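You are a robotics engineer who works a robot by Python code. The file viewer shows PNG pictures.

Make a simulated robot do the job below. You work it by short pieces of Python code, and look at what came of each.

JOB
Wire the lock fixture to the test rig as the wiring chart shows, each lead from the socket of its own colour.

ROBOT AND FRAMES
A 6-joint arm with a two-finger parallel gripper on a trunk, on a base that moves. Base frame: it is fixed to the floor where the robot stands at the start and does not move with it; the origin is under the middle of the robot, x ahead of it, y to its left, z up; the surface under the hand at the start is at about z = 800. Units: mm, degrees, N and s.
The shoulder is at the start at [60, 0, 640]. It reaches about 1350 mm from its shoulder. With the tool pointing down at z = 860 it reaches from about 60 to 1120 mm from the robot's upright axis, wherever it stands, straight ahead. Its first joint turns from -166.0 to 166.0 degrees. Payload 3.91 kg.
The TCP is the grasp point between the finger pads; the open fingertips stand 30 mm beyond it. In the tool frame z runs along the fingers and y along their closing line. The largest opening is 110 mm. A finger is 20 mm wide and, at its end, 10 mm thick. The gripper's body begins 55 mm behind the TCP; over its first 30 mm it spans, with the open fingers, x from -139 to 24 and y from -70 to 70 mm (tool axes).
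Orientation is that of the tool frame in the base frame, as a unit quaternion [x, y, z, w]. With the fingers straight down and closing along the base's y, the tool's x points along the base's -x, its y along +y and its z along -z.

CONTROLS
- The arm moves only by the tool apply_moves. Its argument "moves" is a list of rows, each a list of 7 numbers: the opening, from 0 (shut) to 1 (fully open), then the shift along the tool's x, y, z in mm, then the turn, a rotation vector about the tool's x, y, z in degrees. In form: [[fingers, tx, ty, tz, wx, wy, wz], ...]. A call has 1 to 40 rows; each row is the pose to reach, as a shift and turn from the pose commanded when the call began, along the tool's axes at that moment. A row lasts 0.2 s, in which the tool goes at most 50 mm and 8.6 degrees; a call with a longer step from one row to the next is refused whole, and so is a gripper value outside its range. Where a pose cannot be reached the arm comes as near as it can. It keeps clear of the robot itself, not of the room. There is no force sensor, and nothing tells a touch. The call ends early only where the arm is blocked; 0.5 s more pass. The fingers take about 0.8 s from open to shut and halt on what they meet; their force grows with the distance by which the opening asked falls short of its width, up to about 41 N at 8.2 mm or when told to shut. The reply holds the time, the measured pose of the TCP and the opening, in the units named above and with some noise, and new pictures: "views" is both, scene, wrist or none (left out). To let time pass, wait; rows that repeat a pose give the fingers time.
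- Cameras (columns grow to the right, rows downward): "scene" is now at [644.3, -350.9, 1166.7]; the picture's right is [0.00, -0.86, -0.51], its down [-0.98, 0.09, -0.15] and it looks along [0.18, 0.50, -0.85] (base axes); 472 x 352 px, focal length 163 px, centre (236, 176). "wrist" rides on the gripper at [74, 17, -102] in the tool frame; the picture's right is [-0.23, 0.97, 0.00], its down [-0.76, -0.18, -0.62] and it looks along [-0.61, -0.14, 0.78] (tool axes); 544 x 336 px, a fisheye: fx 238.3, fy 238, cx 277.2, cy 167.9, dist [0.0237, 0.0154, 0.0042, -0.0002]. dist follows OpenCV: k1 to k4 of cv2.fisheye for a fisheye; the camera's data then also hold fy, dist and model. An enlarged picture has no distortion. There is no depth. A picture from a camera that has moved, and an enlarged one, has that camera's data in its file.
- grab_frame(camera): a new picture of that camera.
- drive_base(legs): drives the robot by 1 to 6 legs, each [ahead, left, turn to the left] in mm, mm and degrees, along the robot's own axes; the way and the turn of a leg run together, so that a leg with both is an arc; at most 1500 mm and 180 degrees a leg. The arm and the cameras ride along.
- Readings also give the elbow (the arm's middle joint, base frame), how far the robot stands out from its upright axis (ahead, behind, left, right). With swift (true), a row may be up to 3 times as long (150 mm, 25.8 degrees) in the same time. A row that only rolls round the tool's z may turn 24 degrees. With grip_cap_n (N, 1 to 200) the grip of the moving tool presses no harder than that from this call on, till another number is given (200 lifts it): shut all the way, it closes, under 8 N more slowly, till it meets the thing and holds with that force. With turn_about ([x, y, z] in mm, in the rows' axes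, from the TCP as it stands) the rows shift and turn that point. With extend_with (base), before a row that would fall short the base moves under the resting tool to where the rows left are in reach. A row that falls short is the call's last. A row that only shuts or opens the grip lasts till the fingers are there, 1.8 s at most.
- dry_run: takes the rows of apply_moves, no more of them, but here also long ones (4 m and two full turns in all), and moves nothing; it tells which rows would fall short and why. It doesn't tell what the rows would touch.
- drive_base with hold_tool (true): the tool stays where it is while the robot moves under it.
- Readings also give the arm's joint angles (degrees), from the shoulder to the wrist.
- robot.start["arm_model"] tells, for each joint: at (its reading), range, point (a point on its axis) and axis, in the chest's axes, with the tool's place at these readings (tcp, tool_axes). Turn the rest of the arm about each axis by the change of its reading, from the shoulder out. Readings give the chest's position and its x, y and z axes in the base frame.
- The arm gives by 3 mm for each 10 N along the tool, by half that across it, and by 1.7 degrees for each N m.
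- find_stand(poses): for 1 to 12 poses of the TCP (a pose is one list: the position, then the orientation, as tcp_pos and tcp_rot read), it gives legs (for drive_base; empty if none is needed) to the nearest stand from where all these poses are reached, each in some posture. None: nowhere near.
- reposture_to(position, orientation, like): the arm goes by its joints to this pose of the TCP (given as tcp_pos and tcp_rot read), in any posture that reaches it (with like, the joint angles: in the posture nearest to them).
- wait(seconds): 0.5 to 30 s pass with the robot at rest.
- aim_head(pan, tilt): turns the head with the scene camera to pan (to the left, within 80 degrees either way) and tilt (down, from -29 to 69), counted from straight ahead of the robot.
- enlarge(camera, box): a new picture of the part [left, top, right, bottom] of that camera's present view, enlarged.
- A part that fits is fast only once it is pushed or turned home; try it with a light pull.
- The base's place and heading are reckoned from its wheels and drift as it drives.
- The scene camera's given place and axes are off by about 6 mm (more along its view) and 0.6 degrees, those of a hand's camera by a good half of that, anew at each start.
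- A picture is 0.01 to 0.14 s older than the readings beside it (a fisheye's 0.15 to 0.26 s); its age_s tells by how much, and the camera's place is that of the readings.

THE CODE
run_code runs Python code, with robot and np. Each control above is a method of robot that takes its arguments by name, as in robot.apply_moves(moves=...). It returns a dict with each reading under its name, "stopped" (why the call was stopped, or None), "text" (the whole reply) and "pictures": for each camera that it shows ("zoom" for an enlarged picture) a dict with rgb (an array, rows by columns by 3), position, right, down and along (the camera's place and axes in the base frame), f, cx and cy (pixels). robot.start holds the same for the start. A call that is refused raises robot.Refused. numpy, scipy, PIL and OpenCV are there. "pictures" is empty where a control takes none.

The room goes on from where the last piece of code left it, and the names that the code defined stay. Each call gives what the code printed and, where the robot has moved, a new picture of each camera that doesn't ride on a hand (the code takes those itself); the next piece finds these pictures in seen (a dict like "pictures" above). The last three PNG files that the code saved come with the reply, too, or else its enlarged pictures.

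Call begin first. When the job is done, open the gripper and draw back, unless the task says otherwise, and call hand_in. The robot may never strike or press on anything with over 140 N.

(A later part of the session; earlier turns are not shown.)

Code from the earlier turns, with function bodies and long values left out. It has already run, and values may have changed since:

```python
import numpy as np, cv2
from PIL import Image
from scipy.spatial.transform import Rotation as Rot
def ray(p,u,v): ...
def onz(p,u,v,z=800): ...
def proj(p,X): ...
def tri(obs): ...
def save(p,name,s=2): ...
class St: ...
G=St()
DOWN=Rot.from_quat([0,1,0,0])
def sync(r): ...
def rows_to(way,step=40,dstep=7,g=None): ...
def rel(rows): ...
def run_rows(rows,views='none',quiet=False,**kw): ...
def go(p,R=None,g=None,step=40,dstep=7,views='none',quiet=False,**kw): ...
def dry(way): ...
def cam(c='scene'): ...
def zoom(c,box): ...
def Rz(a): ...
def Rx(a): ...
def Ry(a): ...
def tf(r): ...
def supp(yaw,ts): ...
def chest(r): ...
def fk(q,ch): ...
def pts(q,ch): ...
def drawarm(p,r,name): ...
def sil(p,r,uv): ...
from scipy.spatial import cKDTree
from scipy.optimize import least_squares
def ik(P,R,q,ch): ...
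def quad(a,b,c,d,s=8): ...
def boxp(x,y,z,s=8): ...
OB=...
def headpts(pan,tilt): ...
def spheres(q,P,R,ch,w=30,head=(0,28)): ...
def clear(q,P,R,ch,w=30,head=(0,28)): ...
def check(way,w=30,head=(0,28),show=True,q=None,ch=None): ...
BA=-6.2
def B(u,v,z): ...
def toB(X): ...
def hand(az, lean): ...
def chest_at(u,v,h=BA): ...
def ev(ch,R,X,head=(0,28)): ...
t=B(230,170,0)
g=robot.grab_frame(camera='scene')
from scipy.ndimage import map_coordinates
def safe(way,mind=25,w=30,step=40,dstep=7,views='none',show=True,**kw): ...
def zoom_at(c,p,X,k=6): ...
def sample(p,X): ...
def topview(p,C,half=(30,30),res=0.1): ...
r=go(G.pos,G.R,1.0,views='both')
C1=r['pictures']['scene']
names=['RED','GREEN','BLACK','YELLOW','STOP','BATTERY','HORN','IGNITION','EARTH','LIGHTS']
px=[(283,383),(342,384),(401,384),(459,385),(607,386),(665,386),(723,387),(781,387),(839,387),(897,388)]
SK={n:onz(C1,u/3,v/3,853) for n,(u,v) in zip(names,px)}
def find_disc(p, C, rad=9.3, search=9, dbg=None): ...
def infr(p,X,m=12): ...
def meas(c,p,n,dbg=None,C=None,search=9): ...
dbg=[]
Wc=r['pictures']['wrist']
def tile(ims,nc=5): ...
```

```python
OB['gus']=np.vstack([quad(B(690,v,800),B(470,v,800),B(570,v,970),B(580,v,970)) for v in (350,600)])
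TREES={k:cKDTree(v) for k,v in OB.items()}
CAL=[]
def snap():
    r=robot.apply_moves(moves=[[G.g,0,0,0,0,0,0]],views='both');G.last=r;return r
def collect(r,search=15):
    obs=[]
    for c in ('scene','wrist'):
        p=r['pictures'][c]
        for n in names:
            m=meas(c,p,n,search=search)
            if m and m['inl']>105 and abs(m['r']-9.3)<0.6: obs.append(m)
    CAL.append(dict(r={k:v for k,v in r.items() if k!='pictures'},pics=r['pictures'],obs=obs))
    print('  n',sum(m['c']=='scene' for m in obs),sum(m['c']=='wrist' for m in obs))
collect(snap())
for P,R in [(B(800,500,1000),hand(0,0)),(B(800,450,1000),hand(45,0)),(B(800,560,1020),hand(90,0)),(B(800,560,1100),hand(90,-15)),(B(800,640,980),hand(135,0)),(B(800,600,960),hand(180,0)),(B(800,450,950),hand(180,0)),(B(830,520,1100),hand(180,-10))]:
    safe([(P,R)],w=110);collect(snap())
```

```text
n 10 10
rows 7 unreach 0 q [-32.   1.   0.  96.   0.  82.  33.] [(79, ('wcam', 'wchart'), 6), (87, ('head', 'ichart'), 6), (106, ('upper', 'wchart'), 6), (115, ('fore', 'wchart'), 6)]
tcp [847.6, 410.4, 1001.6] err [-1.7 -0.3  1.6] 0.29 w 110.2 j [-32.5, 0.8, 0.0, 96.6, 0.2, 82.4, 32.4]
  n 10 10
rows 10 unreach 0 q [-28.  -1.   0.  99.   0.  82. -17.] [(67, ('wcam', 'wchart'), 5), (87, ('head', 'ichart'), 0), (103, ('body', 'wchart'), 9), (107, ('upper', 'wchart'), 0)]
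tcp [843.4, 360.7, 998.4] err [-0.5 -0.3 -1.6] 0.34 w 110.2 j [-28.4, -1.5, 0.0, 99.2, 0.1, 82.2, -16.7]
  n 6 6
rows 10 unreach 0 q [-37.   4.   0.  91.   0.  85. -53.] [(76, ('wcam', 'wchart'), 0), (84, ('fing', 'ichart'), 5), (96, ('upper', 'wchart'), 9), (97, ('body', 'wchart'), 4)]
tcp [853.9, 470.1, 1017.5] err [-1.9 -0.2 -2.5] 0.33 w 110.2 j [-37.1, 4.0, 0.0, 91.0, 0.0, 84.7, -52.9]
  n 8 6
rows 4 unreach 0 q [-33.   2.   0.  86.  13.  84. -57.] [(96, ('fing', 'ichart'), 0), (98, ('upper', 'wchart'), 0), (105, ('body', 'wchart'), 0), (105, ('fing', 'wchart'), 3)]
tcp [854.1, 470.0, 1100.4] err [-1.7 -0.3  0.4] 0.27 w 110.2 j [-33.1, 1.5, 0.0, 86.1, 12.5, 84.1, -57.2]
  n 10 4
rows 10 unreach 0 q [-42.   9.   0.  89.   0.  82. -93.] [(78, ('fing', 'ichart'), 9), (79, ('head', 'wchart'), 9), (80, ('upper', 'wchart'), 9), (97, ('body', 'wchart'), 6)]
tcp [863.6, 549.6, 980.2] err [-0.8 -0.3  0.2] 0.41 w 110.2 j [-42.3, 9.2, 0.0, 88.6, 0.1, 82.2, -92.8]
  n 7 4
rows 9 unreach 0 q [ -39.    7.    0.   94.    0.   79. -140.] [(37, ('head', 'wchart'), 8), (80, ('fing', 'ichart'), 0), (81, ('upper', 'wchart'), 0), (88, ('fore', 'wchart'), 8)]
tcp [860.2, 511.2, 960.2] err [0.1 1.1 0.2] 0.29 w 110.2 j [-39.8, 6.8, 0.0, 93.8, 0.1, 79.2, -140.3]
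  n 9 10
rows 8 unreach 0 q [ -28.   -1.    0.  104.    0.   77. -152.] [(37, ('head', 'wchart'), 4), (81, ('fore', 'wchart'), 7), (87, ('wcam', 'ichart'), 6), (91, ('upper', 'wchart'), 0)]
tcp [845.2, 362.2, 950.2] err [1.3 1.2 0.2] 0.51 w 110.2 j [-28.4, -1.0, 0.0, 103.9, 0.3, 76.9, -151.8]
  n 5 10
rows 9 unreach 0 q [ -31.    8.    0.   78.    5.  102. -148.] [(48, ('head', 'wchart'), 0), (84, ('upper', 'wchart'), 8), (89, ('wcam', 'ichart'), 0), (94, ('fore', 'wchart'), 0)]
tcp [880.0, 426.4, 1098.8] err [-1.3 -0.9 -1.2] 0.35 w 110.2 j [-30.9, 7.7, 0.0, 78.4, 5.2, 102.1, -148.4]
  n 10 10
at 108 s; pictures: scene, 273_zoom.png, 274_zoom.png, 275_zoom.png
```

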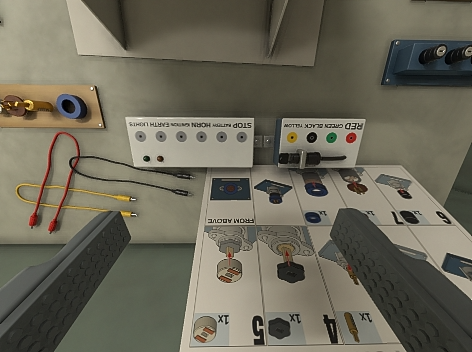

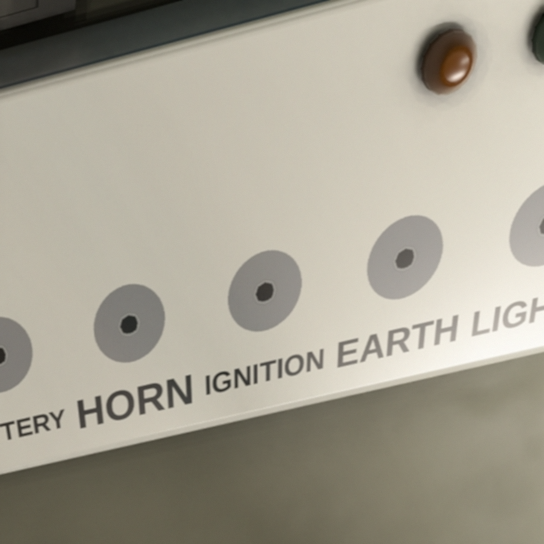

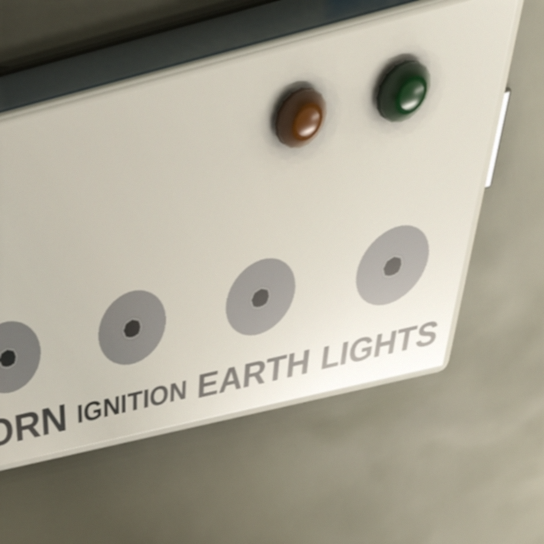

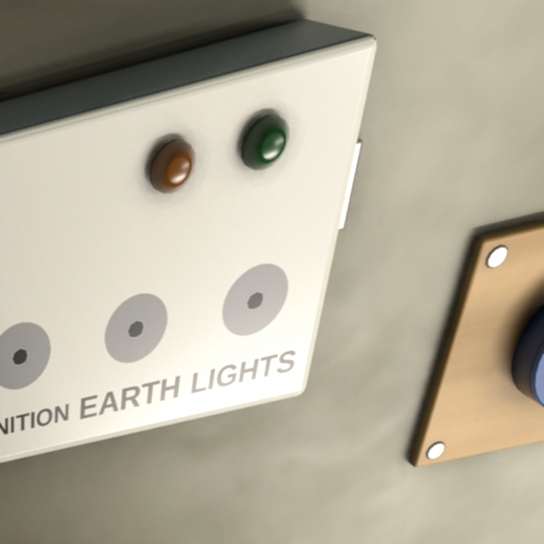

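```python
def camR(p): return Rot.from_matrix(np.stack([p['right'],p['down'],p['along']],1))
HE0={}
for c in ('scene','wrist'):
    ts=[];Rs=[]
    for d in CAL:
        P,R=tf(d['r']);p=d['pics'][c];ts.append(R.inv().apply(p['position']-P));Rs.append((R.inv()*camR(p)).as_quat())
    Rm=Rot.from_quat(Rs).mean();HE0[c]=(np.mean(ts,0),Rm)
    print(c,np.mean(ts,0).round(2),np.std(ts,0).round(2),np.degrees((Rm.inv()*Rot.from_quat(Rs)).magnitude()).round(2))
# rays in the camera's own frame
for d in CAL:
    for m in d['obs']:
        o,dd=ray(m['z'],*m['uv']); m['dc']=camR(d['pics'][m['c']]).inv().apply(dd)
def toolpose(r,pics):
    # tool pose; orientation from the wrist camera's axes (more digits)
    P,R=tf(r)
    if 'wrist' in pics: R=camR(pics['wrist'])*HE0['wrist'][1].inv()
    return P,R
def unpack(x):
    HE={c:(HE0[c][0]+x[6*i:6*i+3],HE0[c][1]*Rot.from_rotvec(x[6*i+3:6*i+6],degrees=True)) for i,c in enumerate(('scene','wrist'))}
    S_={n:x[12+3*i:15+3*i] for i,n in enumerate(names)}
    return HE,S_,x[42:].reshape(-1,6)
def resid(x):
    HE,S_,E=unpack(x);out=[]
    for d,e in zip(CAL,E):
        P,R=toolpose(d['r'],d['pics']);P=P+e[:3];R=R*Rot.from_rotvec(e[3:],degrees=True)
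        for c in HE:
            ob=[m for m in d['obs'] if m['c']==c]
            if not ob: continue
            Xc=(R*HE[c][1]).inv().apply(np.array([S_[m['n']] for m in ob])-(P+R.apply(HE[c][0])))
            Xc/=np.linalg.norm(Xc,axis=1,keepdims=True)
            out.append(((Xc-np.array([m['dc'] for m in ob]))/0.0005).ravel())
    out.append((E/np.array([.6,.6,.6,.12,.12,.12])).ravel());out.append(x[:12]/np.array([6,6,6,1,1,1]*2))
    return np.concatenate(out)
x0=np.r_[np.zeros(12),np.concatenate([SK[n] for n in names]),np.zeros(6*len(CAL))]
f=least_squares(resid,x0,loss='soft_l1');HE,S_,E=unpack(f.x)
print('rms',np.sqrt(np.mean(f.fun**2)),f.x[:12].round(2));print(E.round(2))
cov=np.linalg.inv(f.jac.T@f.jac);print('sd',np.sqrt(np.diag(cov))[:15].round(2))
for n in names: print(n,toB(S_[n]).round(2))
print(HE['scene'][0],HE['wrist'][0])
```

```text
scene [-62.4    0.08 -33.9 ] [0.47 0.5  0.95] [0.08 0.08 0.13 0.1  0.12 0.06 0.07 0.09 0.13]
wrist [  72.55   17.5  -102.08] [0.95 1.47 0.94] [0.07 0.11 0.12 0.12 0.11 0.09 0.07 0.1  0.14]
rms 2.460668361714823 [-0.97 -0.91 -3.58  0.15  0.95  0.49 -0.35  0.81  4.67 -0.42  0.39 -0.23]
[[-0.25  0.88  1.43 -0.09  0.06 -0.01]
 [ 0.41 -0.08  0.04  0.07 -0.04  0.01]
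 [ 0.2  -0.16  2.23 -0.01 -0.04 -0.01]
 [ 0.44 -0.57  1.57  0.05 -0.01  0.16]
 [-0.23  0.2  -1.09 -0.04 -0.03  0.03]
 [ 0.06 -0.19  0.44 -0.05  0.07  0.06]
 [-0.29  0.17 -1.17 -0.06 -0.02 -0.12]
 [-0.41  0.01 -1.65  0.08 -0.02 -0.07]
 [ 0.1  -0.03 -0.74  0.06  0.03 -0.02]]
sd [0.57 0.45 2.7  0.11 0.12 0.21 0.62 0.48 2.66 0.12 0.17 0.18 0.87 0.84
 2.84]
RED [797.91 735.87 845.95]
GREEN [797.65 699.82 845.83]
BLACK [797.41 663.79 845.67]
YELLOW [797.12 627.7  845.59]
STOP [796.43 536.61 845.69]
BATTERY [796.17 500.4  845.35]
HORN [795.91 464.23 845.27]
IGNITION [795.62 428.04 845.25]
EARTH [795.37 391.85 845.34]
LIGHTS [795.03 355.67 845.48]
[-63.37725034  -0.83122442 -37.47738076] [ 72.19531695  18.30853147 -97.40692465]
at 108 s; pictures: none, as the robot has not moved
```

```python
SK={n:S_[n].copy() for n in names}
for P,R in [(B(800,400,1050),hand(180,0)),(B(800,330,980),hand(90,-35)),(B(800,300,980),hand(-90,35)),(B(800,620,1020),hand(-90,-30))]:
    if R is not None and abs(toB(P)[1]-300)<1:
        safe([(B(800,330,1080),hand(90,0)),(B(800,330,1080),hand(0,0)),(B(800,330,1080),hand(-60,0))],w=110)
        R=Rx(0)*Rot.from_rotvec(B(1,0,0)*35,degrees=True)*hand(-60,0)
    if abs(toB(P)[1]-620)<1:
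        P=B(800,600,1050);R=Rot.from_rotvec(B(1,0,0)*-25,degrees=True)*hand(-20,0)
    try:
        safe([(P,R)],w=110);collect(snap())
    except Exception as e: print(e)
save(G.last['pictures']['scene'],'a.png',1)
```

```text
rows 7 unreach 0 q [ -24.   -3.    0.   96.    0.   87. -156.] [(82, ('head', 'wchart'), 6), (90, ('upper', 'wchart'), 0), (126, ('wcam', 'ichart'), 0), (145, ('upper', 'gus'), 0)]
tcp [838.0, 310.1, 1049.5] err [-0.5 -1.2 -0.5] 0.39 w 110.2 j [-23.9, -3.7, 0.0, 96.2, -0.1, 87.4, -156.1]
  n 9 10
rows 20 unreach 0 q [ -4.  -7.   0. 111.  36.  76. -95.] [(83, ('head', 'wchart'), 0), (84, ('fore', 'wchart'), 19), (108, ('body', 'wchart'), 18), (117, ('fing', 'wchart'), 17)]
tcp [832.2, 242.5, 979.1] err [ 1.2  0.8 -0.9] 0.23 w 110.2 j [-4.4, -7.6, 0.0, 111.4, 36.2, 76.0, -94.6]
  n 6 9
rows 39 unreach 0 q [-17.  -5.   0.  95.   0.  90.  77.] [(95, ('fore', 'wchart'), 0), (107, ('body', 'wchart'), 1), (110, ('fing', 'wchart'), 9), (125, ('wcam', 'wchart'), 1)]
tcp [830.7, 241.3, 1080.0] err [-0.3 -0.4  0. ] 0.28 w 110.2 j [-17.0, -6.0, 0.0, 95.3, 0.1, 90.3, 77.0]
rows 8 unreach 0 q [ -1.  -7.   0. 111.  36.  78.  53.] [(95, ('fore', 'wchart'), 7), (103, ('body', 'wchart'), 3), (115, ('fing', 'wchart'), 0), (121, ('wcam', 'wchart'), 7)]
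tcp [828.2, 212.0, 980.8] err [0.5 0.2 0.8] 0.42 w 110.2 j [-1.0, -7.8, 0.0, 111.3, 35.8, 78.1, 52.8]
  n 5 4
rows 16 unreach 0 q [-45.  13.   0.  79. -18. 106.  63.] [(71, ('upper', 'wchart'), 15), (93, ('fore', 'wchart'), 0), (94, ('wcam', 'wchart'), 15), (98, ('fing', 'ichart'), 5)]
tcp [858.5, 511.4, 1048.1] err [-1.6  1.3 -1.9] 0.29 w 110.2 j [-45.2, 12.4, 0.0, 79.4, -18.1, 105.6, 63.1]
  n 10 8
at 126 s; pictures: scene, a.png
```

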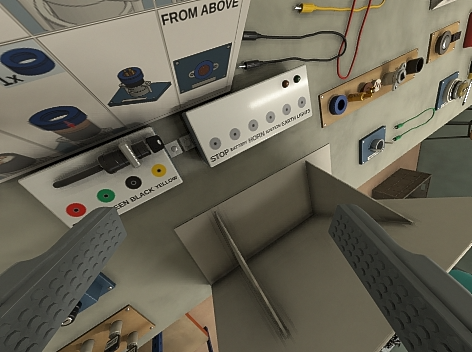

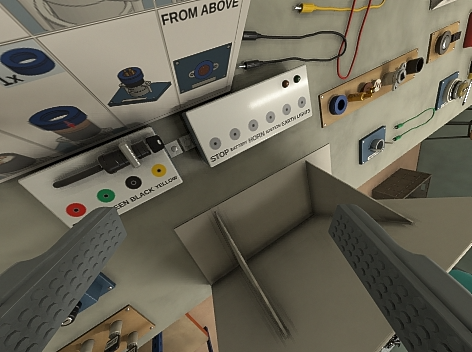

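```python
for d in CAL:
    for m in d['obs']:
        o,dd=ray(m['z'],*m['uv']); m['dc']=camR(d['pics'][m['c']]).inv().apply(dd)
def fixray(dc,k,c):
    dc=np.atleast_2d(dc)
    if c=='scene':
        xy=dc[:,:2]/dc[:,2:]; xy=xy*(1+k[0]+k[3]*(xy**2).sum(1,keepdims=True))+k[1:3]
        o=np.c_[xy,np.ones(len(xy))]; return o/np.linalg.norm(o,axis=1,keepdims=True)
    rr=np.linalg.norm(dc[:,:2],axis=1,keepdims=True);t=np.arctan2(rr,dc[:,2:]);xy=dc[:,:2]/rr*t
    xy=xy*(1+k[0]+k[3]*t**2)+k[1:3];t=np.linalg.norm(xy,axis=1,keepdims=True)
    return np.c_[xy/t*np.sin(t),np.cos(t)]
def resid(x,detail=False):
    K={'scene':x[-8:-4],'wrist':x[-4:]}
    HE,S_,E=unpack(x[:-8]);out=[];det=[]
    for d,e in zip(CAL,E):
        P,R=toolpose(d['r'],d['pics']);P=P+e[:3];R=R*Rot.from_rotvec(e[3:],degrees=True)
        for c in HE:
            ob=[m for m in d['obs'] if m['c']==c]
            if not ob: continue
            Xc=(R*HE[c][1]).inv().apply(np.array([S_[m['n']] for m in ob])-(P+R.apply(HE[c][0])))
            Xc/=np.linalg.norm(Xc,axis=1,keepdims=True)
            out.append(((Xc-fixray(np.array([m['dc'] for m in ob]),K[c],c))/0.0005).ravel());det.append((c,round(float(np.sqrt(np.mean(out[-1]**2))),2)))
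    if detail: return det
    out.append((E/np.array([.6,.6,.6,.12,.12,.12])).ravel());out.append(x[:12]/np.array([6,6,6,1,1,1]*2));out.append(x[-8:]/0.03)
    return np.concatenate(out)
x0=np.r_[np.zeros(12),np.concatenate([SK[n] for n in names]),np.zeros(6*len(CAL)),np.zeros(8)]
f=least_squares(resid,x0,loss='soft_l1',x_scale='jac');HE,S_,E=unpack(f.x[:-8]);KK={'scene':f.x[-8:-4],'wrist':f.x[-4:]}
print('rms',np.sqrt(np.mean(f.fun**2)),f.x[:12].round(2),f.x[-8:].round(4));print(E.round(2));print(resid(f.x,True))
cov=np.linalg.inv(f.jac.T@f.jac);print('sd',np.sqrt(np.diag(cov))[:15].round(2))
for n in names: print(n,toB(S_[n]).round(2))
print(HE['scene'][0],HE['wrist'][0])
```

```text
rms 2.749123233442845 [-1.61 -1.72 -5.85 -0.03  1.07  0.3  -1.91  0.45  3.36 -1.28 -4.1  -0.95] [-0.0106 -0.0055 -0.0046  0.0004 -0.0009  0.0792 -0.0221  0.0003]
[[ 0.14  0.83  2.17  0.03 -0.01  0.  ]
 [ 0.64 -0.11 -0.04  0.1  -0.05  0.06]
 [ 0.54 -0.1   2.71 -0.   -0.08 -0.17]
 [ 0.44 -0.74  2.29  0.05 -0.11  0.09]
 [-0.11  0.06  0.   -0.02 -0.08 -0.01]
 [-0.13 -0.11 -0.   -0.19  0.12  0.05]
 [-0.42  0.17 -1.56 -0.22 -0.03 -0.01]
 [-0.06 -0.13 -2.19  0.02 -0.    0.02]
 [-0.1  -0.55 -0.56  0.24  0.   -0.06]
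 [ 0.69  0.64 -2.43  0.14  0.07  0.12]
 [-0.84 -0.33  1.44 -0.14  0.22 -0.06]
 [-0.97  0.37 -0.29  0.03  0.07  0.01]
 [-0.04  0.13  0.13 -0.04 -0.02 -0.1 ]]
[('scene', 0.89), ('wrist', 2.46), ('scene', 3.45), ('wrist', 5.96), ('scene', 4.02), ('wrist', 2.63), ('scene', 1.31), ('wrist', 3.86), ('scene', 0.34), ('wrist', 1.71), ('scene', 0.38), ('wrist', 2.12), ('scene', 1.18), ('wrist', 1.48), ('scene', 1.75), ('wrist', 0.63), ('scene', 3.45), ('wrist', 2.37), ('scene', 1.98), ('wrist', 1.04), ('scene', 1.18), ('wrist', 2.43), ('scene', 1.07), ('wrist', 9.24), ('scene', 0.62), ('wrist', 5.55)]
sd [0.52 0.44 1.27 0.12 0.11 0.18 0.58 0.43 1.46 0.2  0.52 0.16 0.78 0.74
 0.91]
RED [797.45 735.8  845.8 ]
GREEN [797.28 699.69 845.78]
BLACK [797.11 663.64 845.7 ]
YELLOW [796.94 627.54 845.68]
STOP [796.49 536.34 845.7 ]
BATTERY [796.34 500.27 845.7 ]
HORN [796.16 464.2  845.68]
IGNITION [795.98 428.13 845.7 ]
EARTH [795.81 391.97 845.65]
LIGHTS [795.59 355.85 845.59]
[-64.01249021  -1.644082   -39.74941054] [ 70.64292541  17.94445224 -98.72071126]
at 126 s; pictures: none, as the robot has not moved
```

```python
for i,d in enumerate(CAL):
    for c in ('scene','wrist'):
        ob=[m for m in d['obs'] if m['c']==c];p=d['pics'][c]
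        dp=max(np.abs(m['z']['position']-p['position']).max() for m in ob)
        da=max(np.degrees((camR(m['z']).inv()*camR(p)).magnitude()) for m in ob)
        Xs=np.array([S_[m['n']] for m in ob]);dc=np.array([m['dc'] for m in ob])
        def rs(x):
            Xc=(camR(p)*Rot.from_rotvec(x[3:],degrees=True)).inv().apply(Xs-p['position']-x[:3]);Xc/=np.linalg.norm(Xc,axis=1,keepdims=True)
            return np.r_[((Xc-dc)/0.0005).ravel(),x/np.array([6,6,6,1,1,1])]
        g=least_squares(rs,np.zeros(6),loss='soft_l1')
        P,R=tf(d['r'])
        print(i,c,len(ob),'dp',round(dp,2),'da',round(da,2),'res',np.linalg.norm(g.fun[:-6].reshape(-1,3),axis=1).round(1),'rep',R.inv().apply(p['position']-P).round(1),(p['position']-P-R.apply([74,17,-102])).round(1) if c=='wrist' else '')
```

```text
0 scene 10 dp 0.0 da 0.0 res [0.3 0.1 0.1 0.4 0.1 0.2 0.3 0.1 0.2 0.3] rep [-62.    1.  -34.3] 
0 wrist 10 dp 0.0 da 0.0 res [0.3 0.2 0.2 0.4 0.2 0.2 0.2 0.4 0.1 0.3] rep [  73.7   19.8 -102.1] [0.5 2.7 0.1]
1 scene 10 dp 0.0 da 0.0 res [0.4 0.2 0.3 0.6 0.1 0.2 0.4 0.2 0.1 0.3] rep [-63.   -0.2 -32.5] 
1 wrist 10 dp 0.0 da 0.0 res [0.2 0.1 0.1 0.6 0.2 0.1 0.3 0.4 0.3 0.2] rep [  72.7   18.5 -100.3] [ 1.4  1.3 -1.7]
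2 scene 6 dp 0.0 da 0.0 res [0.2 0.2 0.2 0.3 0.1 0.1] rep [-62.4   0.3 -34.4] 
2 wrist 6 dp 0.0 da 0.0 res [0.2 0.1 0.1 0.4 0.5 0.3] rep [  73.9   19.5 -103. ] [-1.5  2.   1. ]
3 scene 8 dp 0.0 da 0.0 res [0.2 0.4 0.1 0.1 0.1 0.2 0.1 0.2] rep [-61.9  -0.7 -35.7] 
3 wrist 6 dp 0.0 da 0.0 res [0.2 0.3 0.6 0.1 0.3 0.1] rep [  72.7   17.  -103.9] [0.1 1.3 1.9]
4 scene 10 dp 0.0 da 0.0 res [0.3 0.  0.1 0.3 0.1 0.1 0.3 0.2 0.1 0.2] rep [-62.1  -0.2 -33.1] 
4 wrist 4 dp 0.0 da 0.0 res [0.1 0.3 0.1 0.2] rep [  72.9   18.3 -102.1] [-1.2  1.1  0.4]
5 scene 7 dp 0.0 da 0.0 res [0.2 0.2 0.2 0.2 0.2 0.1 0.1] rep [-62.    0.3 -34.5] 
5 wrist 4 dp 0.0 da 0.0 res [0.  0.1 0.1 0.1] rep [  72.9   16.8 -102.1] [-0.5  1.   0.1]
6 scene 9 dp 0.0 da 0.0 res [0.3 0.1 0.2 0.5 0.3 0.3 0.2 0.3 0.2] rep [-62.8   0.6 -33.3] 
6 wrist 10 dp 0.0 da 0.0 res [0.3 0.1 0.2 0.5 0.5 0.2 0.2 0.3 0.1 0.3] rep [  70.9   16.2 -101.4] [-3.   1.1 -0.6]
7 scene 5 dp 0.0 da 0.0 res [0.1 0.3 0.5 0.3 0.3] rep [-63.3   0.1 -33. ] 
7 wrist 10 dp 0.0 da 0.0 res [0.4 0.2 0.3 0.5 0.2 0.2 0.1 0.3 0.1 0.3] rep [  71.6   15.4 -102. ] [-2.2  1.8  0. ]
8 scene 10 dp 0.0 da 0.0 res [0.3 0.1 0.1 0.5 0.1 0.2 0.3 0.1 0.1 0.3] rep [-62.1  -0.4 -34.3] 
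8 wrist 10 dp 0.0 da 0.0 res [0.3 0.3 0.4 0.5 0.2 0.  0.5 0.1 0.1 0.3] rep [  71.6   16.1 -101.9] [-2.3  1.2  0.3]
9 scene 9 dp 0.0 da 0.0 res [0.4 0.1 0.4 0.1 0.2 0.3 0.1 0.3 0.4] rep [-62.3  -1.3 -33.8] 
9 wrist 10 dp 0.0 da 0.0 res [0.3 0.1 0.2 0.5 0.1 0.3 0.4 0.  0.5 0.2] rep [  73.6   15.1 -101.5] [-0.2  1.9 -0.5]
10 scene 6 dp 0.0 da 0.0 res [0.2 0.1 0.1 0.2 0.2 0.2] rep [-62.    1.9 -33.8] 
10 wrist 9 dp 0.0 da 0.0 res [0.1 0.2 0.3 0.3 0.1 0.2 0.1 0.2 0.2] rep [  73.1   19.8 -101.9] [-2.7  1.1  0.4]
11 scene 5 dp 0.0 da 0.0 res [0.2 0.2 0.2 0.3 0.2] rep [-61.4  -1.  -33.7] 
11 wrist 4 dp 0.0 da 0.0 res [0.1 0.3 0.1 0.1] rep [  75.4   18.3 -101.1] [0.6 2.  0.3]
12 scene 10 dp 0.0 da 0.0 res [0.3 0.1 0.2 0.4 0.2 0.1 0.2 0.2 0.1 0.2] rep [-62.1   0.9 -33.4] 
12 wrist 8 dp 0.0 da 0.0 res [0.1 0.3 0.2 0.2 0.3 0.4 0.2 0.2] rep [  74.6   19.1 -103.3] [0.4 2.5 0.2]
at 126 s; pictures: none, as the robot has not moved
```

```python
def resid(x,detail=False):
    HE,S_,E=unpack(x);out=[];det=[]
    for d,e in zip(CAL,E):
        P,R=tf(d['r']);P=P+e[:3];R=R*Rot.from_rotvec(e[3:],degrees=True)
        for c in HE:
            ob=[m for m in d['obs'] if m['c']==c]
            if not ob: continue
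            Xc=(R*HE[c][1]).inv().apply(np.array([S_[m['n']] for m in ob])-(P+R.apply(HE[c][0])))
            Xc/=np.linalg.norm(Xc,axis=1,keepdims=True)
            out.append(((Xc-np.array([m['dc'] for m in ob]))/0.0003).ravel());det.append((c[0],round(float(np.sqrt(np.mean(out[-1]**2))),2)))
    if detail: return det
    out.append((E/np.array([.8,.8,.8,.2,.2,.2])).ravel());out.append(x[:12]/np.array([6,6,6,1,1,1]*2))
    return np.concatenate(out)
x0=np.r_[np.zeros(12),np.concatenate([SK[n] for n in names]),np.zeros(6*len(CAL))]
f=least_squares(resid,x0,x_scale='jac');HE,S_,E=unpack(f.x)
print('rms',np.sqrt(np.mean(f.fun**2)),f.x[:12].round(2));print(E.round(2));print(resid(f.x,True))
cov=np.linalg.inv(f.jac.T@f.jac);print('sd',np.sqrt(np.diag(cov))[:15].round(2))
for n in names: print(n,toB(S_[n]).round(2))
print(HE['scene'][0],HE['wrist'][0])
for d in CAL:
    a,b=d['pics']['scene'],d['pics']['wrist']
    print(d['r']['head pan, tilt'],(camR(b).inv()*camR(a)).as_rotvec(degrees=True).round(2),camR(b).inv().apply(a['position']-b['position']).round(1))
```

```text
rms 4.114155906690846 [-0.89 -0.87 -3.16  0.07  0.98  0.42 -1.57  1.24  4.94 -0.17  0.31 -0.29]
[[ 0.17  1.21  1.35 -0.07 -0.01 -0.06]
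 [ 0.6  -0.28 -0.44 -0.06 -0.11 -0.08]
 [ 0.29 -0.68  2.16 -0.02 -0.1  -0.09]
 [ 0.46 -0.5   1.84  0.1  -0.09  0.02]
 [-0.25 -0.23 -1.06 -0.01 -0.18  0.18]
 [-0.    0.06  0.27 -0.09  0.08  0.19]
 [-0.39  0.16 -1.14 -0.08 -0.06 -0.15]
 [-0.3  -0.06 -1.62  0.02 -0.03 -0.08]
 [ 0.02 -0.14 -0.38  0.18  0.02  0.01]
 [ 0.3   0.32 -2.4   0.32  0.07  0.06]
 [-0.34 -0.16  1.61 -0.15  0.46 -0.09]
 [-0.33  0.11  0.1  -0.02 -0.11  0.19]
 [-0.22  0.18 -0.31 -0.08  0.02 -0.11]]
[('s', 2.03), ('w', 2.27), ('s', 5.74), ('w', 6.53), ('s', 5.06), ('w', 4.73), ('s', 2.84), ('w', 4.95), ('s', 1.67), ('w', 3.73), ('s', 2.13), ('w', 4.25), ('s', 4.64), ('w', 4.03), ('s', 4.33), ('w', 2.59), ('s', 4.64), ('w', 5.16), ('s', 3.46), ('w', 2.86), ('s', 3.51), ('w', 3.13), ('s', 6.85), ('w', 10.21), ('s', 3.99), ('w', 5.88)]
sd [0.43 0.36 1.16 0.08 0.1  0.18 0.4  0.38 1.29 0.08 0.14 0.15 0.82 0.68
 0.91]
RED [797.82 735.5  845.73]
GREEN [797.57 699.51 845.68]
BLACK [797.3  663.51 845.55]
YELLOW [797.05 627.47 845.51]
STOP [796.51 536.35 845.37]
BATTERY [796.32 500.21 845.3 ]
HORN [796.09 464.07 845.24]
IGNITION [795.85 428.02 845.29]
EARTH [795.61 391.85 845.3 ]
LIGHTS [795.35 355.81 845.37]
[-63.2894016   -0.79128276 -37.05656212] [ 70.98468142  18.73870206 -97.14409691]
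[-0.1, 28.0] [  1.65 -91.59 139.52] [ 12.5  64.5 138. ]
[-0.1, 28.0] [  1.61 -91.59 139.57] [ 12.4  64.5 137.9]
[-0.1, 28.0] [  1.58 -91.56 139.5 ] [ 12.5  64.6 138.9]
[-0.1, 28.0] [  1.68 -91.56 139.59] [ 13.   63.2 137.6]
[-0.1, 28.0] [  1.57 -91.51 139.55] [ 12.8  63.  138.6]
[-0.1, 28.0] [  1.63 -91.6  139.5 ] [ 14.7  63.4 137.1]
[-0.1, 28.0] [  1.68 -91.63 139.43] [ 15.1  62.1 136.7]
[-0.1, 28.0] [  1.6  -91.62 139.48] [ 15.6  62.4 138.1]
[-0.1, 28.0] [  1.66 -91.57 139.57] [ 14.6  62.7 136.3]
[-0.1, 28.0] [  1.71 -91.6  139.65] [ 15.   64.1 137.8]
[-0.1, 28.0] [  1.7  -91.55 139.59] [ 13.2  63.7 137.7]
[-0.1, 28.0] [  1.65 -91.57 139.52] [ 12.2  65.5 138.6]
[-0.1, 28.0] [  1.66 -91.51 139.55] [ 13.5  64.1 140.1]
at 126 s; pictures: none, as the robot has not moved
```

```python
NV=len(CAL)
def mk(mode):
    def resid2(x,detail=False):
        HE,S_,E=unpack(x[:42+6*NV]);H=x[42+6*NV:].reshape(NV,6);out=[];det=[]
        for d,e,h in zip(CAL,E,H):
            P,R=tf(d['r']);P=P+e[:3];R=R*Rot.from_rotvec(e[3:],degrees=True)
            for c in HE:
                ob=[m for m in d['obs'] if m['c']==c]
                t,Rc=HE[c]
                if c=='scene':
                    Q=Rot.from_rotvec(h[:3],degrees=True);pv=np.array([-110,0,-125.]);t=pv+Q.apply(t-pv)+h[3:];Rc=Q*Rc
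                Xc=(R*Rc).inv().apply(np.array([S_[m['n']] for m in ob])-(P+R.apply(t)))
                Xc/=np.linalg.norm(Xc,axis=1,keepdims=True)
                out.append(((Xc-np.array([m['dc'] for m in ob]))/0.0003).ravel());det.append((c[0],round(float(np.sqrt(np.mean(out[-1]**2))),2)))
        if detail: return det
        out.append((E/np.array([.8,.8,.8,.2,.2,.2])).ravel());out.append(x[:12]/np.array([6,6,6,1,1,1]*2));out.append((H/np.array(mode)).ravel())
        return np.concatenate(out)
    return resid2
for mode in ([.5,.5,.001,.001,.001,.001],[.001,.001,.001,1,1,1]):
    rs=mk(mode);g=least_squares(rs,np.r_[f.x,np.zeros(6*NV)],x_scale='jac',max_nfev=15)
    print('cost',g.cost,g.x[:12].round(2),toB(g.x[12:15]));print(np.c_[g.x[42:42+6*NV].reshape(-1,6),g.x[42+6*NV:].reshape(-1,6)].round(2));print(rs(g.x,True))
```

```text
cost 167.1892050363956 [-0.08 -1.8  -3.37  0.31  0.7   0.24 -3.08  0.55  4.91  0.15  0.51 -0.44] [796.39585531 735.40357075 844.99314473]
[[ 0.04  0.6   0.51 -0.09  0.01 -0.03  0.17  0.22 -0.    0.    0.    0.  ]
 [ 0.45 -0.53 -1.73 -0.1  -0.09 -0.04  0.21  0.3  -0.    0.   -0.    0.  ]
 [ 0.26 -0.48  0.3   0.05 -0.02 -0.05 -0.03  0.33  0.    0.   -0.    0.  ]
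 [ 0.44 -0.56  1.48  0.09 -0.12 -0.09 -0.21  0.15 -0.   -0.    0.    0.  ]
 [-0.12  0.2  -0.98 -0.   -0.1   0.13 -0.13  0.14  0.    0.    0.    0.  ]
 [-0.18 -0.42  0.74 -0.03 -0.    0.03 -0.23 -0.2  -0.   -0.    0.   -0.  ]
 [-0.5  -0.23 -0.37  0.05 -0.06 -0.08 -0.05 -0.39  0.   -0.   -0.   -0.  ]
 [-0.17 -0.05 -0.68 -0.09 -0.01 -0.07 -0.08 -0.38  0.   -0.   -0.   -0.  ]
 [ 0.18  0.53  0.94  0.13 -0.    0.07 -0.05 -0.17  0.    0.   -0.    0.  ]
 [ 0.52  0.98  0.34  0.05  0.09  0.08  0.   -0.27  0.   -0.    0.   -0.  ]
 [-0.57 -0.41  0.09 -0.09  0.12  0.01 -0.19  0.14  0.    0.    0.   -0.  ]
 [-0.09 -0.16  0.29 -0.11 -0.    0.16  0.44  0.04  0.   -0.   -0.   -0.  ]
 [-0.26  0.53 -0.94  0.08  0.   -0.1   0.27  0.18 -0.    0.   -0.    0.  ]]
[('s', 0.31), ('w', 0.42), ('s', 0.94), ('w', 1.06), ('s', 0.69), ('w', 0.91), ('s', 0.18), ('w', 0.36), ('s', 0.11), ('w', 0.18), ('s', 0.19), ('w', 0.21), ('s', 0.92), ('w', 1.04), ('s', 0.93), ('w', 0.61), ('s', 0.21), ('w', 0.33), ('s', 0.56), ('w', 0.66), ('s', 0.74), ('w', 0.48), ('s', 0.5), ('w', 0.84), ('s', 0.84), ('w', 1.38)]
cost 38.984632971542055 [ 0.16 -1.77 -3.9   0.31  0.72  0.36 -2.83  0.88  4.31  0.09  0.41 -0.38] [796.82899681 735.11062345 845.92102237]
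[[ 0.02  0.52  0.62 -0.12  0.01 -0.01  0.    0.   -0.    1.34 -1.12  0.02]
 [ 0.51 -0.56 -1.42 -0.1  -0.1  -0.02  0.    0.   -0.    1.39 -1.11  0.02]
 [ 0.22 -0.21  0.66  0.11  0.06 -0.02  0.    0.    0.    1.49  0.19  0.03]
 [ 0.51 -0.49  1.67  0.1  -0.05 -0.09 -0.    0.   -0.    0.65  1.14 -0.22]
 [-0.02  0.25 -0.45  0.01 -0.04  0.08 -0.   -0.    0.    0.64  1.    0.09]
 [-0.08 -0.48  0.49 -0.02  0.01  0.02 -0.   -0.   -0.   -0.9   1.15 -0.1 ]
 [-0.52 -0.35 -0.72  0.01 -0.06 -0.1  -0.   -0.    0.   -1.68  0.31  0.03]
 [-0.42 -0.24 -1.13 -0.03 -0.04 -0.07 -0.   -0.    0.   -1.62  0.39 -0.07]
 [ 0.13  0.34  0.92  0.12 -0.01  0.05 -0.   -0.    0.   -1.31  0.5   0.49]
 [ 0.34  0.9  -0.33  0.06  0.05  0.09 -0.   -0.   -0.   -1.63  0.28 -0.18]
 [-0.56 -0.06  0.08 -0.12  0.1  -0.03 -0.    0.    0.    0.63  1.08 -0.29]
 [ 0.03  0.18  0.22 -0.07  0.01  0.08  0.   -0.   -0.    0.06 -2.23 -0.16]
 [-0.16  0.19 -0.61  0.05  0.03  0.    0.   -0.   -0.    0.94 -1.62  0.22]]
[('s', 0.09), ('w', 0.2), ('s', 0.06), ('w', 0.17), ('s', 0.11), ('w', 0.16), ('s', 0.1), ('w', 0.3), ('s', 0.07), ('w', 0.23), ('s', 0.07), ('w', 0.11), ('s', 0.06), ('w', 0.22), ('s', 0.1), ('w', 0.22), ('s', 0.15), ('w', 0.23), ('s', 0.09), ('w', 0.22), ('s', 0.1), ('w', 0.18), ('s', 0.1), ('w', 0.19), ('s', 0.08), ('w', 0.23)]
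at 126 s; pictures: none, as the robot has not moved
```

```python
def resid3(x,detail=False):
    HE,S_,E=unpack(x[:42+6*NV]);ow=x[-3:];out=[];det=[]
    for d,e in zip(CAL,E):
        P,R=tf(d['r']);P=P+e[:3];R=R*Rot.from_rotvec(e[3:],degrees=True)
        for c in HE:
            ob=[m for m in d['obs'] if m['c']==c]
            t,Rc=HE[c]
            Xc=(R*Rc).inv().apply(np.array([S_[m['n']] for m in ob])-(P+R.apply(t)+(ow if c=='scene' else 0)))
            Xc/=np.linalg.norm(Xc,axis=1,keepdims=True)
            out.append(((Xc-np.array([m['dc'] for m in ob]))/0.0002).ravel());det.append((c[0],round(float(np.sqrt(np.mean(out[-1]**2))),2)))
    if detail: return det
    out.append((E/np.array([.4,.4,.8,.1,.1,.1])).ravel());out.append(x[:12]/np.array([6,6,6,1,1,1]*2));out.append(ow/5)
    return np.concatenate(out)
g=least_squares(resid3,np.r_[f.x,np.zeros(3)],x_scale='jac');HE,S_,E=unpack(g.x[:-3]);OW=g.x[-3:]
print('cost',g.cost,g.x[:12].round(2),'OW',OW.round(2));print(E.round(2));print(resid3(g.x,True))
cov=np.linalg.inv(g.jac.T@g.jac);print('sd',np.sqrt(np.diag(cov))[:15].round(2),np.sqrt(np.diag(cov))[-3:].round(2))
for n in names: print(n,toB(S_[n]).round(2))
print(HE['scene'][0],HE['wrist'][0])
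SK={n:S_[n].copy() for n in names}
```

```text
cost 140.04103165333376 [-0.18 -2.25 -4.69  0.3   0.72  0.36 -2.7   0.82  3.72  0.08  0.41 -0.38] OW [-1.58 -0.59 -0.26]
[[ 0.    0.49  0.75 -0.13  0.02 -0.01]
 [ 0.49 -0.49 -1.44 -0.11 -0.09 -0.02]
 [ 0.12 -0.35  0.65  0.09  0.05 -0.02]
 [ 0.45 -0.41  1.8   0.1  -0.03 -0.08]
 [ 0.02  0.41 -0.58  0.01 -0.06  0.07]
 [-0.09 -0.12  0.33 -0.04  0.03  0.04]
 [-0.44 -0.25 -0.83  0.02 -0.06 -0.1 ]
 [-0.36 -0.47 -1.17 -0.01 -0.03 -0.07]
 [ 0.22  0.33  1.09  0.1   0.02  0.05]
 [ 0.34  0.6  -0.19  0.08  0.07  0.08]
 [-0.6  -0.14 -0.11 -0.12  0.08 -0.02]
 [ 0.02  0.2   0.28 -0.04 -0.02  0.07]
 [-0.19  0.19 -0.58  0.06  0.01  0.  ]]
[('s', 0.34), ('w', 0.45), ('s', 0.36), ('w', 0.43), ('s', 0.43), ('w', 0.5), ('s', 0.28), ('w', 0.52), ('s', 0.22), ('w', 0.48), ('s', 0.57), ('w', 0.75), ('s', 0.34), ('w', 0.44), ('s', 0.31), ('w', 0.44), ('s', 1.17), ('w', 1.11), ('s', 0.5), ('w', 0.57), ('s', 0.19), ('w', 0.29), ('s', 0.63), ('w', 0.98), ('s', 0.81), ('w', 0.98)]
sd [0.24 0.18 0.67 0.04 0.05 0.09 0.21 0.19 0.76 0.04 0.07 0.08 0.42 0.4
 0.52] [0.01 0.01 0.06]
RED [796.86 735.44 846.2 ]
GREEN [796.64 699.35 846.16]
BLACK [796.42 663.25 846.11]
YELLOW [796.19 627.14 846.09]
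STOP [795.62 535.71 846.06]
BATTERY [795.4  499.59 846.06]
HORN [795.17 463.44 846.04]
IGNITION [794.95 427.37 846.05]
EARTH [794.72 391.16 846.04]
LIGHTS [794.49 355.09 846.04]
[-62.58288153  -2.17753492 -38.58542463] [ 69.84749005  18.3226689  -98.36189227]
at 126 s; pictures: none, as the robot has not moved
```

```python
def fixcam(p,c,r):
    P,R=tf(r);t,Rc=HE[c];M=(R*Rc).as_matrix();q=dict(p)
    q['position']=P+R.apply(t)+(OW if c=='scene' else 0);q['right'],q['down'],q['along']=M.T;q['tool']=(P,R);q['c']=c
    return q
def look():
    r=snap();G.S=fixcam(r['pictures']['scene'],'scene',r);G.W=fixcam(r['pictures']['wrist'],'wrist',r);G.P,G.Rm=tf(r);return G.S,G.W
def zat(c,X,k=6):
    p=G.S if c=='scene' else G.W
    return fixcam(zoom_at(c,p,X,k),c,G.last)
def gridview(p,C,half=(40,40),res=0.1,st=10):
    im=topview(p,C,half,res).copy();cb=toB(C)
    for u in np.arange(np.ceil((cb[0]-half[0])/st)*st,cb[0]+half[0],st):
        y=int((cb[0]+half[0]-u)/res);cv2.putText(im,str(int(u)),(2,y+4),0,0.45,(255,255,0),1)
        for v in np.arange(np.ceil((cb[1]-half[1])/st)*st,cb[1]+half[1],st):
            x=int((cb[1]+half[1]-v)/res);cv2.drawMarker(im,(x,y),(0,255,255),cv2.MARKER_CROSS,7,1)
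    for v in np.arange(np.ceil((cb[1]-half[1])/st)*st,cb[1]+half[1],st):
        x=int((cb[1]+half[1]-v)/res);cv2.putText(im,str(int(v)),(x-14,12),0,0.45,(255,255,0),1)
    return im
def sv(im,n='a.png'): Image.fromarray(im).save(n)
CP=[(fixcam(d['pics']['scene'],'scene',d['r']),fixcam(d['pics']['wrist'],'wrist',d['r'])) for d in CAL]
sv(np.vstack([np.hstack([cv2.resize(CP[i][0]['rgb'],None,fx=2,fy=2,interpolation=cv2.INTER_CUBIC) for i in pr]) for pr in [(1,3),(8,10)]]))
```

```text
at 126 s; pictures: a.png
```

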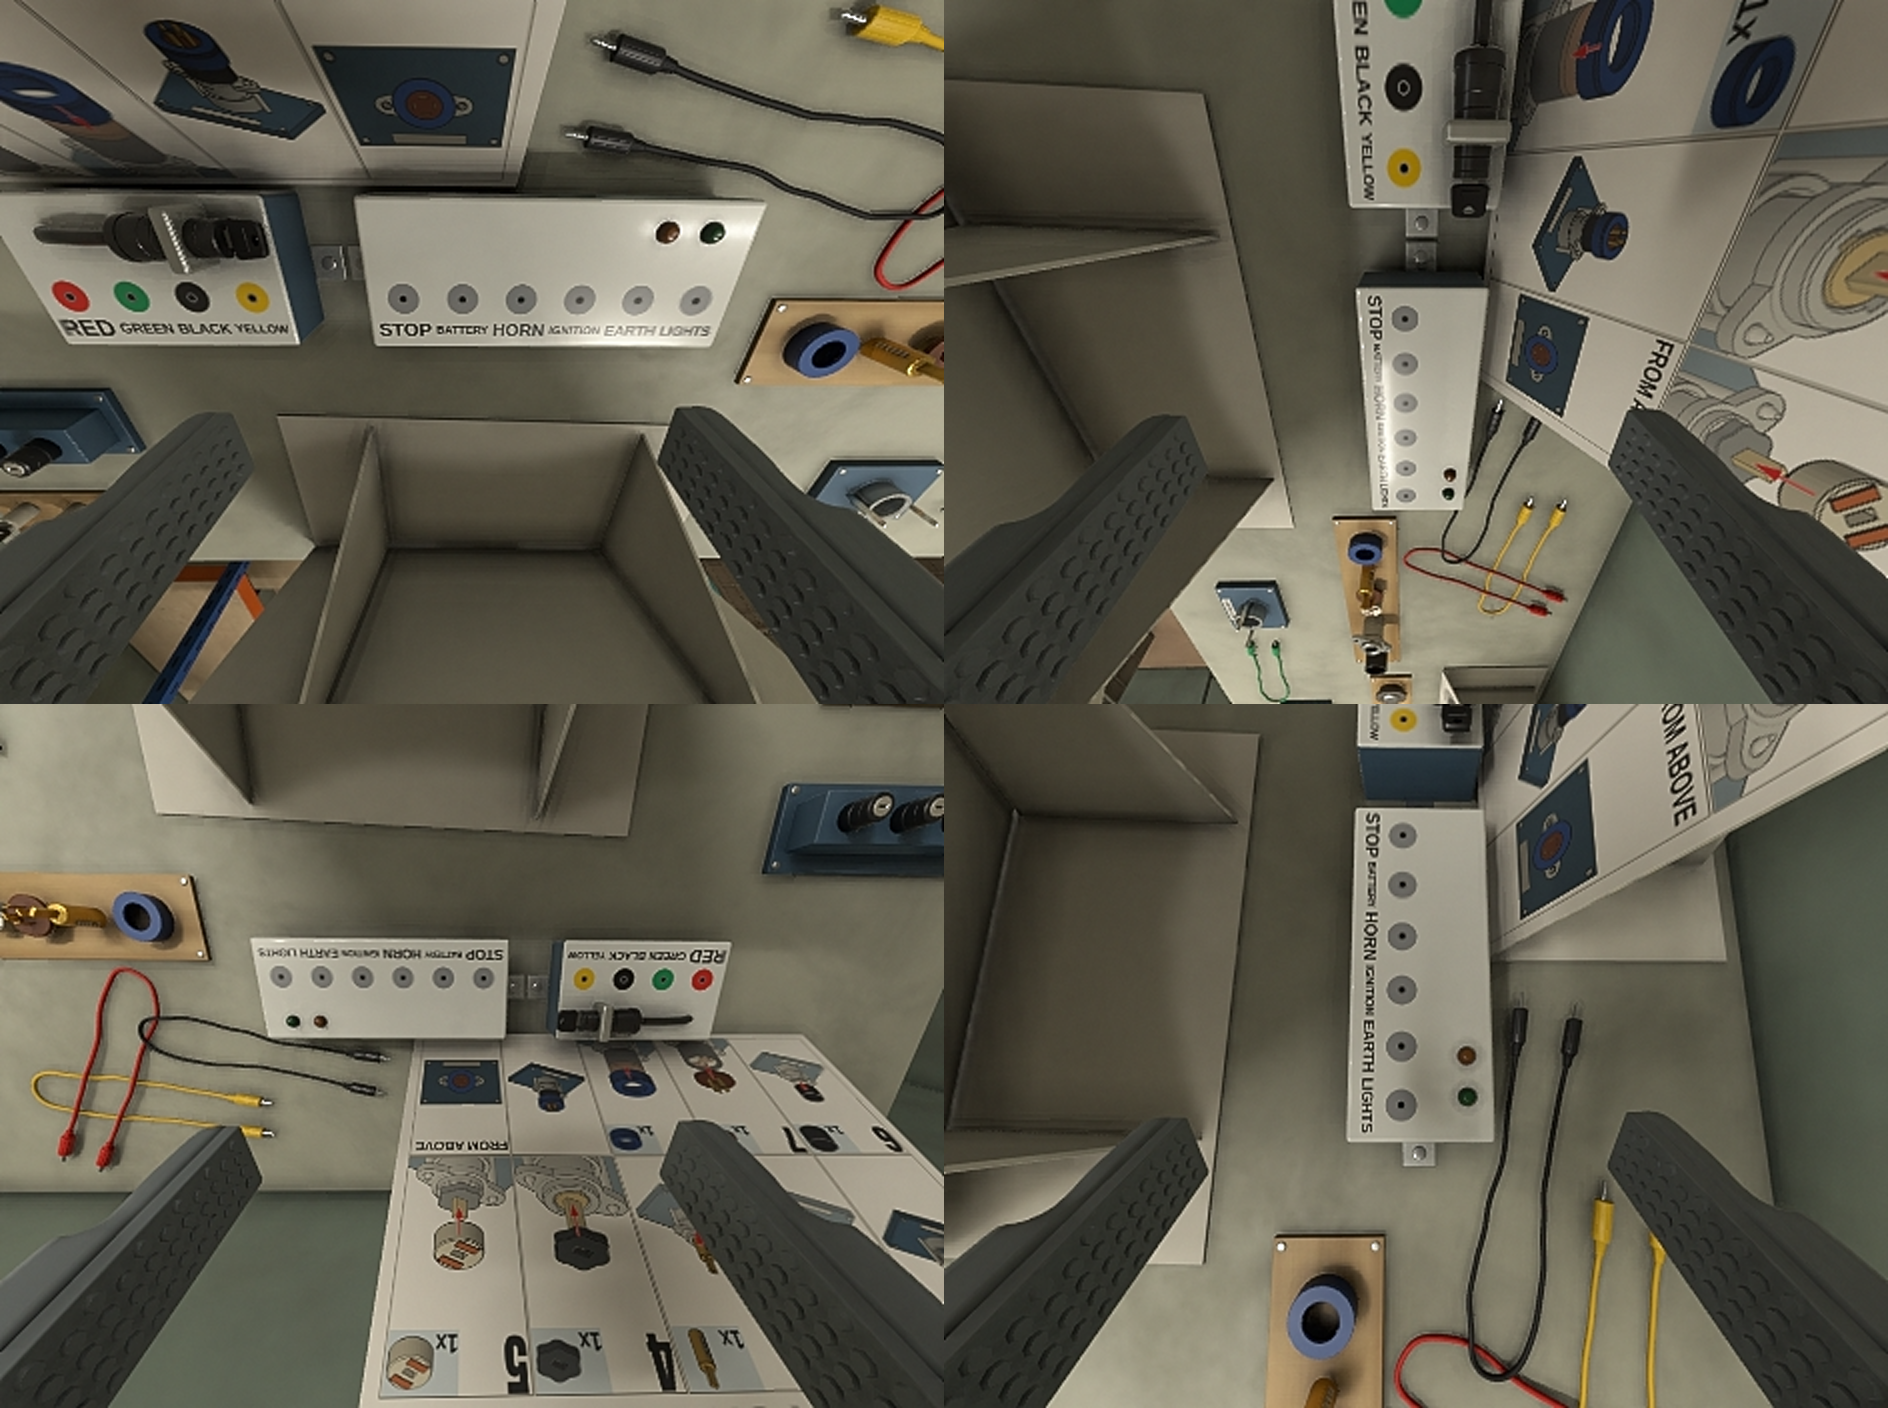

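```python
off={1:(0,0),3:(944,0),8:(0,704),10:(944,704)}
def T(**o):
    X,e=tri([(CP[int(k[1:])][0],(u-off[int(k[1:])][0])/2,(v-off[int(k[1:])][1])/2) for k,(u,v) in o.items()]);return toB(X).round(1),np.round(e,1)
def Z(i,u,v,z): return toB(onz(CP[i][0],(u-off[i][0])/2,(v-off[i][1])/2,z)).round(1)
print('rig corners',Z(1,356,197,846),Z(1,767,202,846),Z(1,717,347,846),Z(1,374,346,846),Z(10,1494,1141,846),Z(10,1347,1141,846))
print('fix corners',Z(8,564,941,846),Z(8,731,941,846),Z(8,712,1040,846),Z(1,260,195,846))
print('lamp',T(i1=(668,230),i10=(1467,1055),i8=(320,1022)),T(i1=(714,231),i10=(1468,1096),i8=(292,1022)))
print('bracket front top',T(i1=(185,270),i3=(1448,133),i8=(605,1004)))
print('ichart BR',T(i1=(518,185),i8=(414,1039)),'BL',Z(8,799,1034,803))
print('ichart edge',[Z(8,361,1400,z) for z in (950,1000)], 'base plate',Z(10,1726,961,803),Z(10,1500,961,803))
print('wall',Z(8,10,1190,800),Z(8,380,1190,800),Z(10,1745,1040,800))
print('wbase corner',T(i3=(1293,527),i8=(155,814),i10=(1203,1263)),T(i3=(1204,93),i8=(629,835),i10=(1259,734)))
print('gusset',T(i3=(1272,479),i8=(252,803),i1=(643,435)),T(i3=(1218,238),i8=(537,818),i1=(373,428)))
print('tray corner',T(i1=(771,298),i8=(210,960),i10=(1385,1235)),'blue',T(i1=(829,350),i8=(141,914),i10=(1320,1319)))
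W_=[CP[0][0],CP[0][1]]
print('wchart top (at z 1066)',toB(onz(CP[0][0],201/3,955/3,1066)).round(),toB(onz(CP[0][0],1160/3,962/3,1066)).round())
Rh=hand(80,-30)
safe([(B(800,400,1100),hand(30,0)),(B(880,330,1050),hand(80,0)),(B(900,340,930),hand(80,-25))],w=110)
look();save(G.S,'a.png',2.5);save(G.W,'b.png',2)
```

```text
rig corners [851.2 556.2 846. ] [849.6 332.9 846. ] [760.8 328.8 846. ] [762.1 558.7 846. ] [851.  333.8 846. ] [762.9 334.6 846. ]
fix corners [763.2 604.8 846. ] [762.7 752.2 846. ] [852.6 756.  846. ] [852.  606.9 846. ]
lamp (array([835.2, 385.3, 849.6]), array([0.3, 0.4, 0.8])) (array([834.9, 360.4, 851. ]), array([0.3, 0.4, 0.7]))
bracket front top (array([816.6, 641.2, 868. ]), array([2.1, 0.8, 2.9]))
ichart BR (array([857.1, 466.6, 825.2]), array([0.4, 0.4])) BL [857.3 884.8 803. ]
ichart edge [array([1177.5,  419.3,  950. ]), array([1074.6,  444.9, 1000. ])] base plate [1051.3  465.7  803. ] [871.6 466.  803. ]
wall [1059.1  -53.3  800. ] [1063.   408.6  800. ] [1060.8  402.7  800. ]
wbase corner (array([655.6, 245.9, 801. ]), array([2.1, 2.9, 1.2])) (array([672.4, 668.3, 804.3]), array([1.1, 1.8, 0.9]))
gusset (array([647.2, 331.5, 803.5]), array([1.6, 1.4, 1.7])) (array([658.5, 583.5, 805.5]), array([1. , 0.8, 0.8]))
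tray corner (array([781.6, 265. , 804.1]), array([0.9, 1. , 0.9])) blue (array([742.8, 220.3, 819. ]), array([3.2, 2.6, 0.9]))
wchart top (at z 1066) [ 630.  666. 1066.] [ 613.  291. 1066.]
rows 29 unreach 0 q [ -7.   2.   0. 105.  26.  67. -82.] [(76, ('upper', 'wchart'), 0), (80, ('fore', 'wchart'), 28), (84, ('head', 'ichart'), 28), (96, ('wcam', 'wchart'), 0)]
tcp [930.1, 241.5, 930.1] err [-1.4  0.7  0.1] 0.21 w 110.2 j [-7.8, 1.5, 0.0, 105.3, 25.9, 67.2, -81.1]
at 132 s; pictures: scene, a.png, b.png
```

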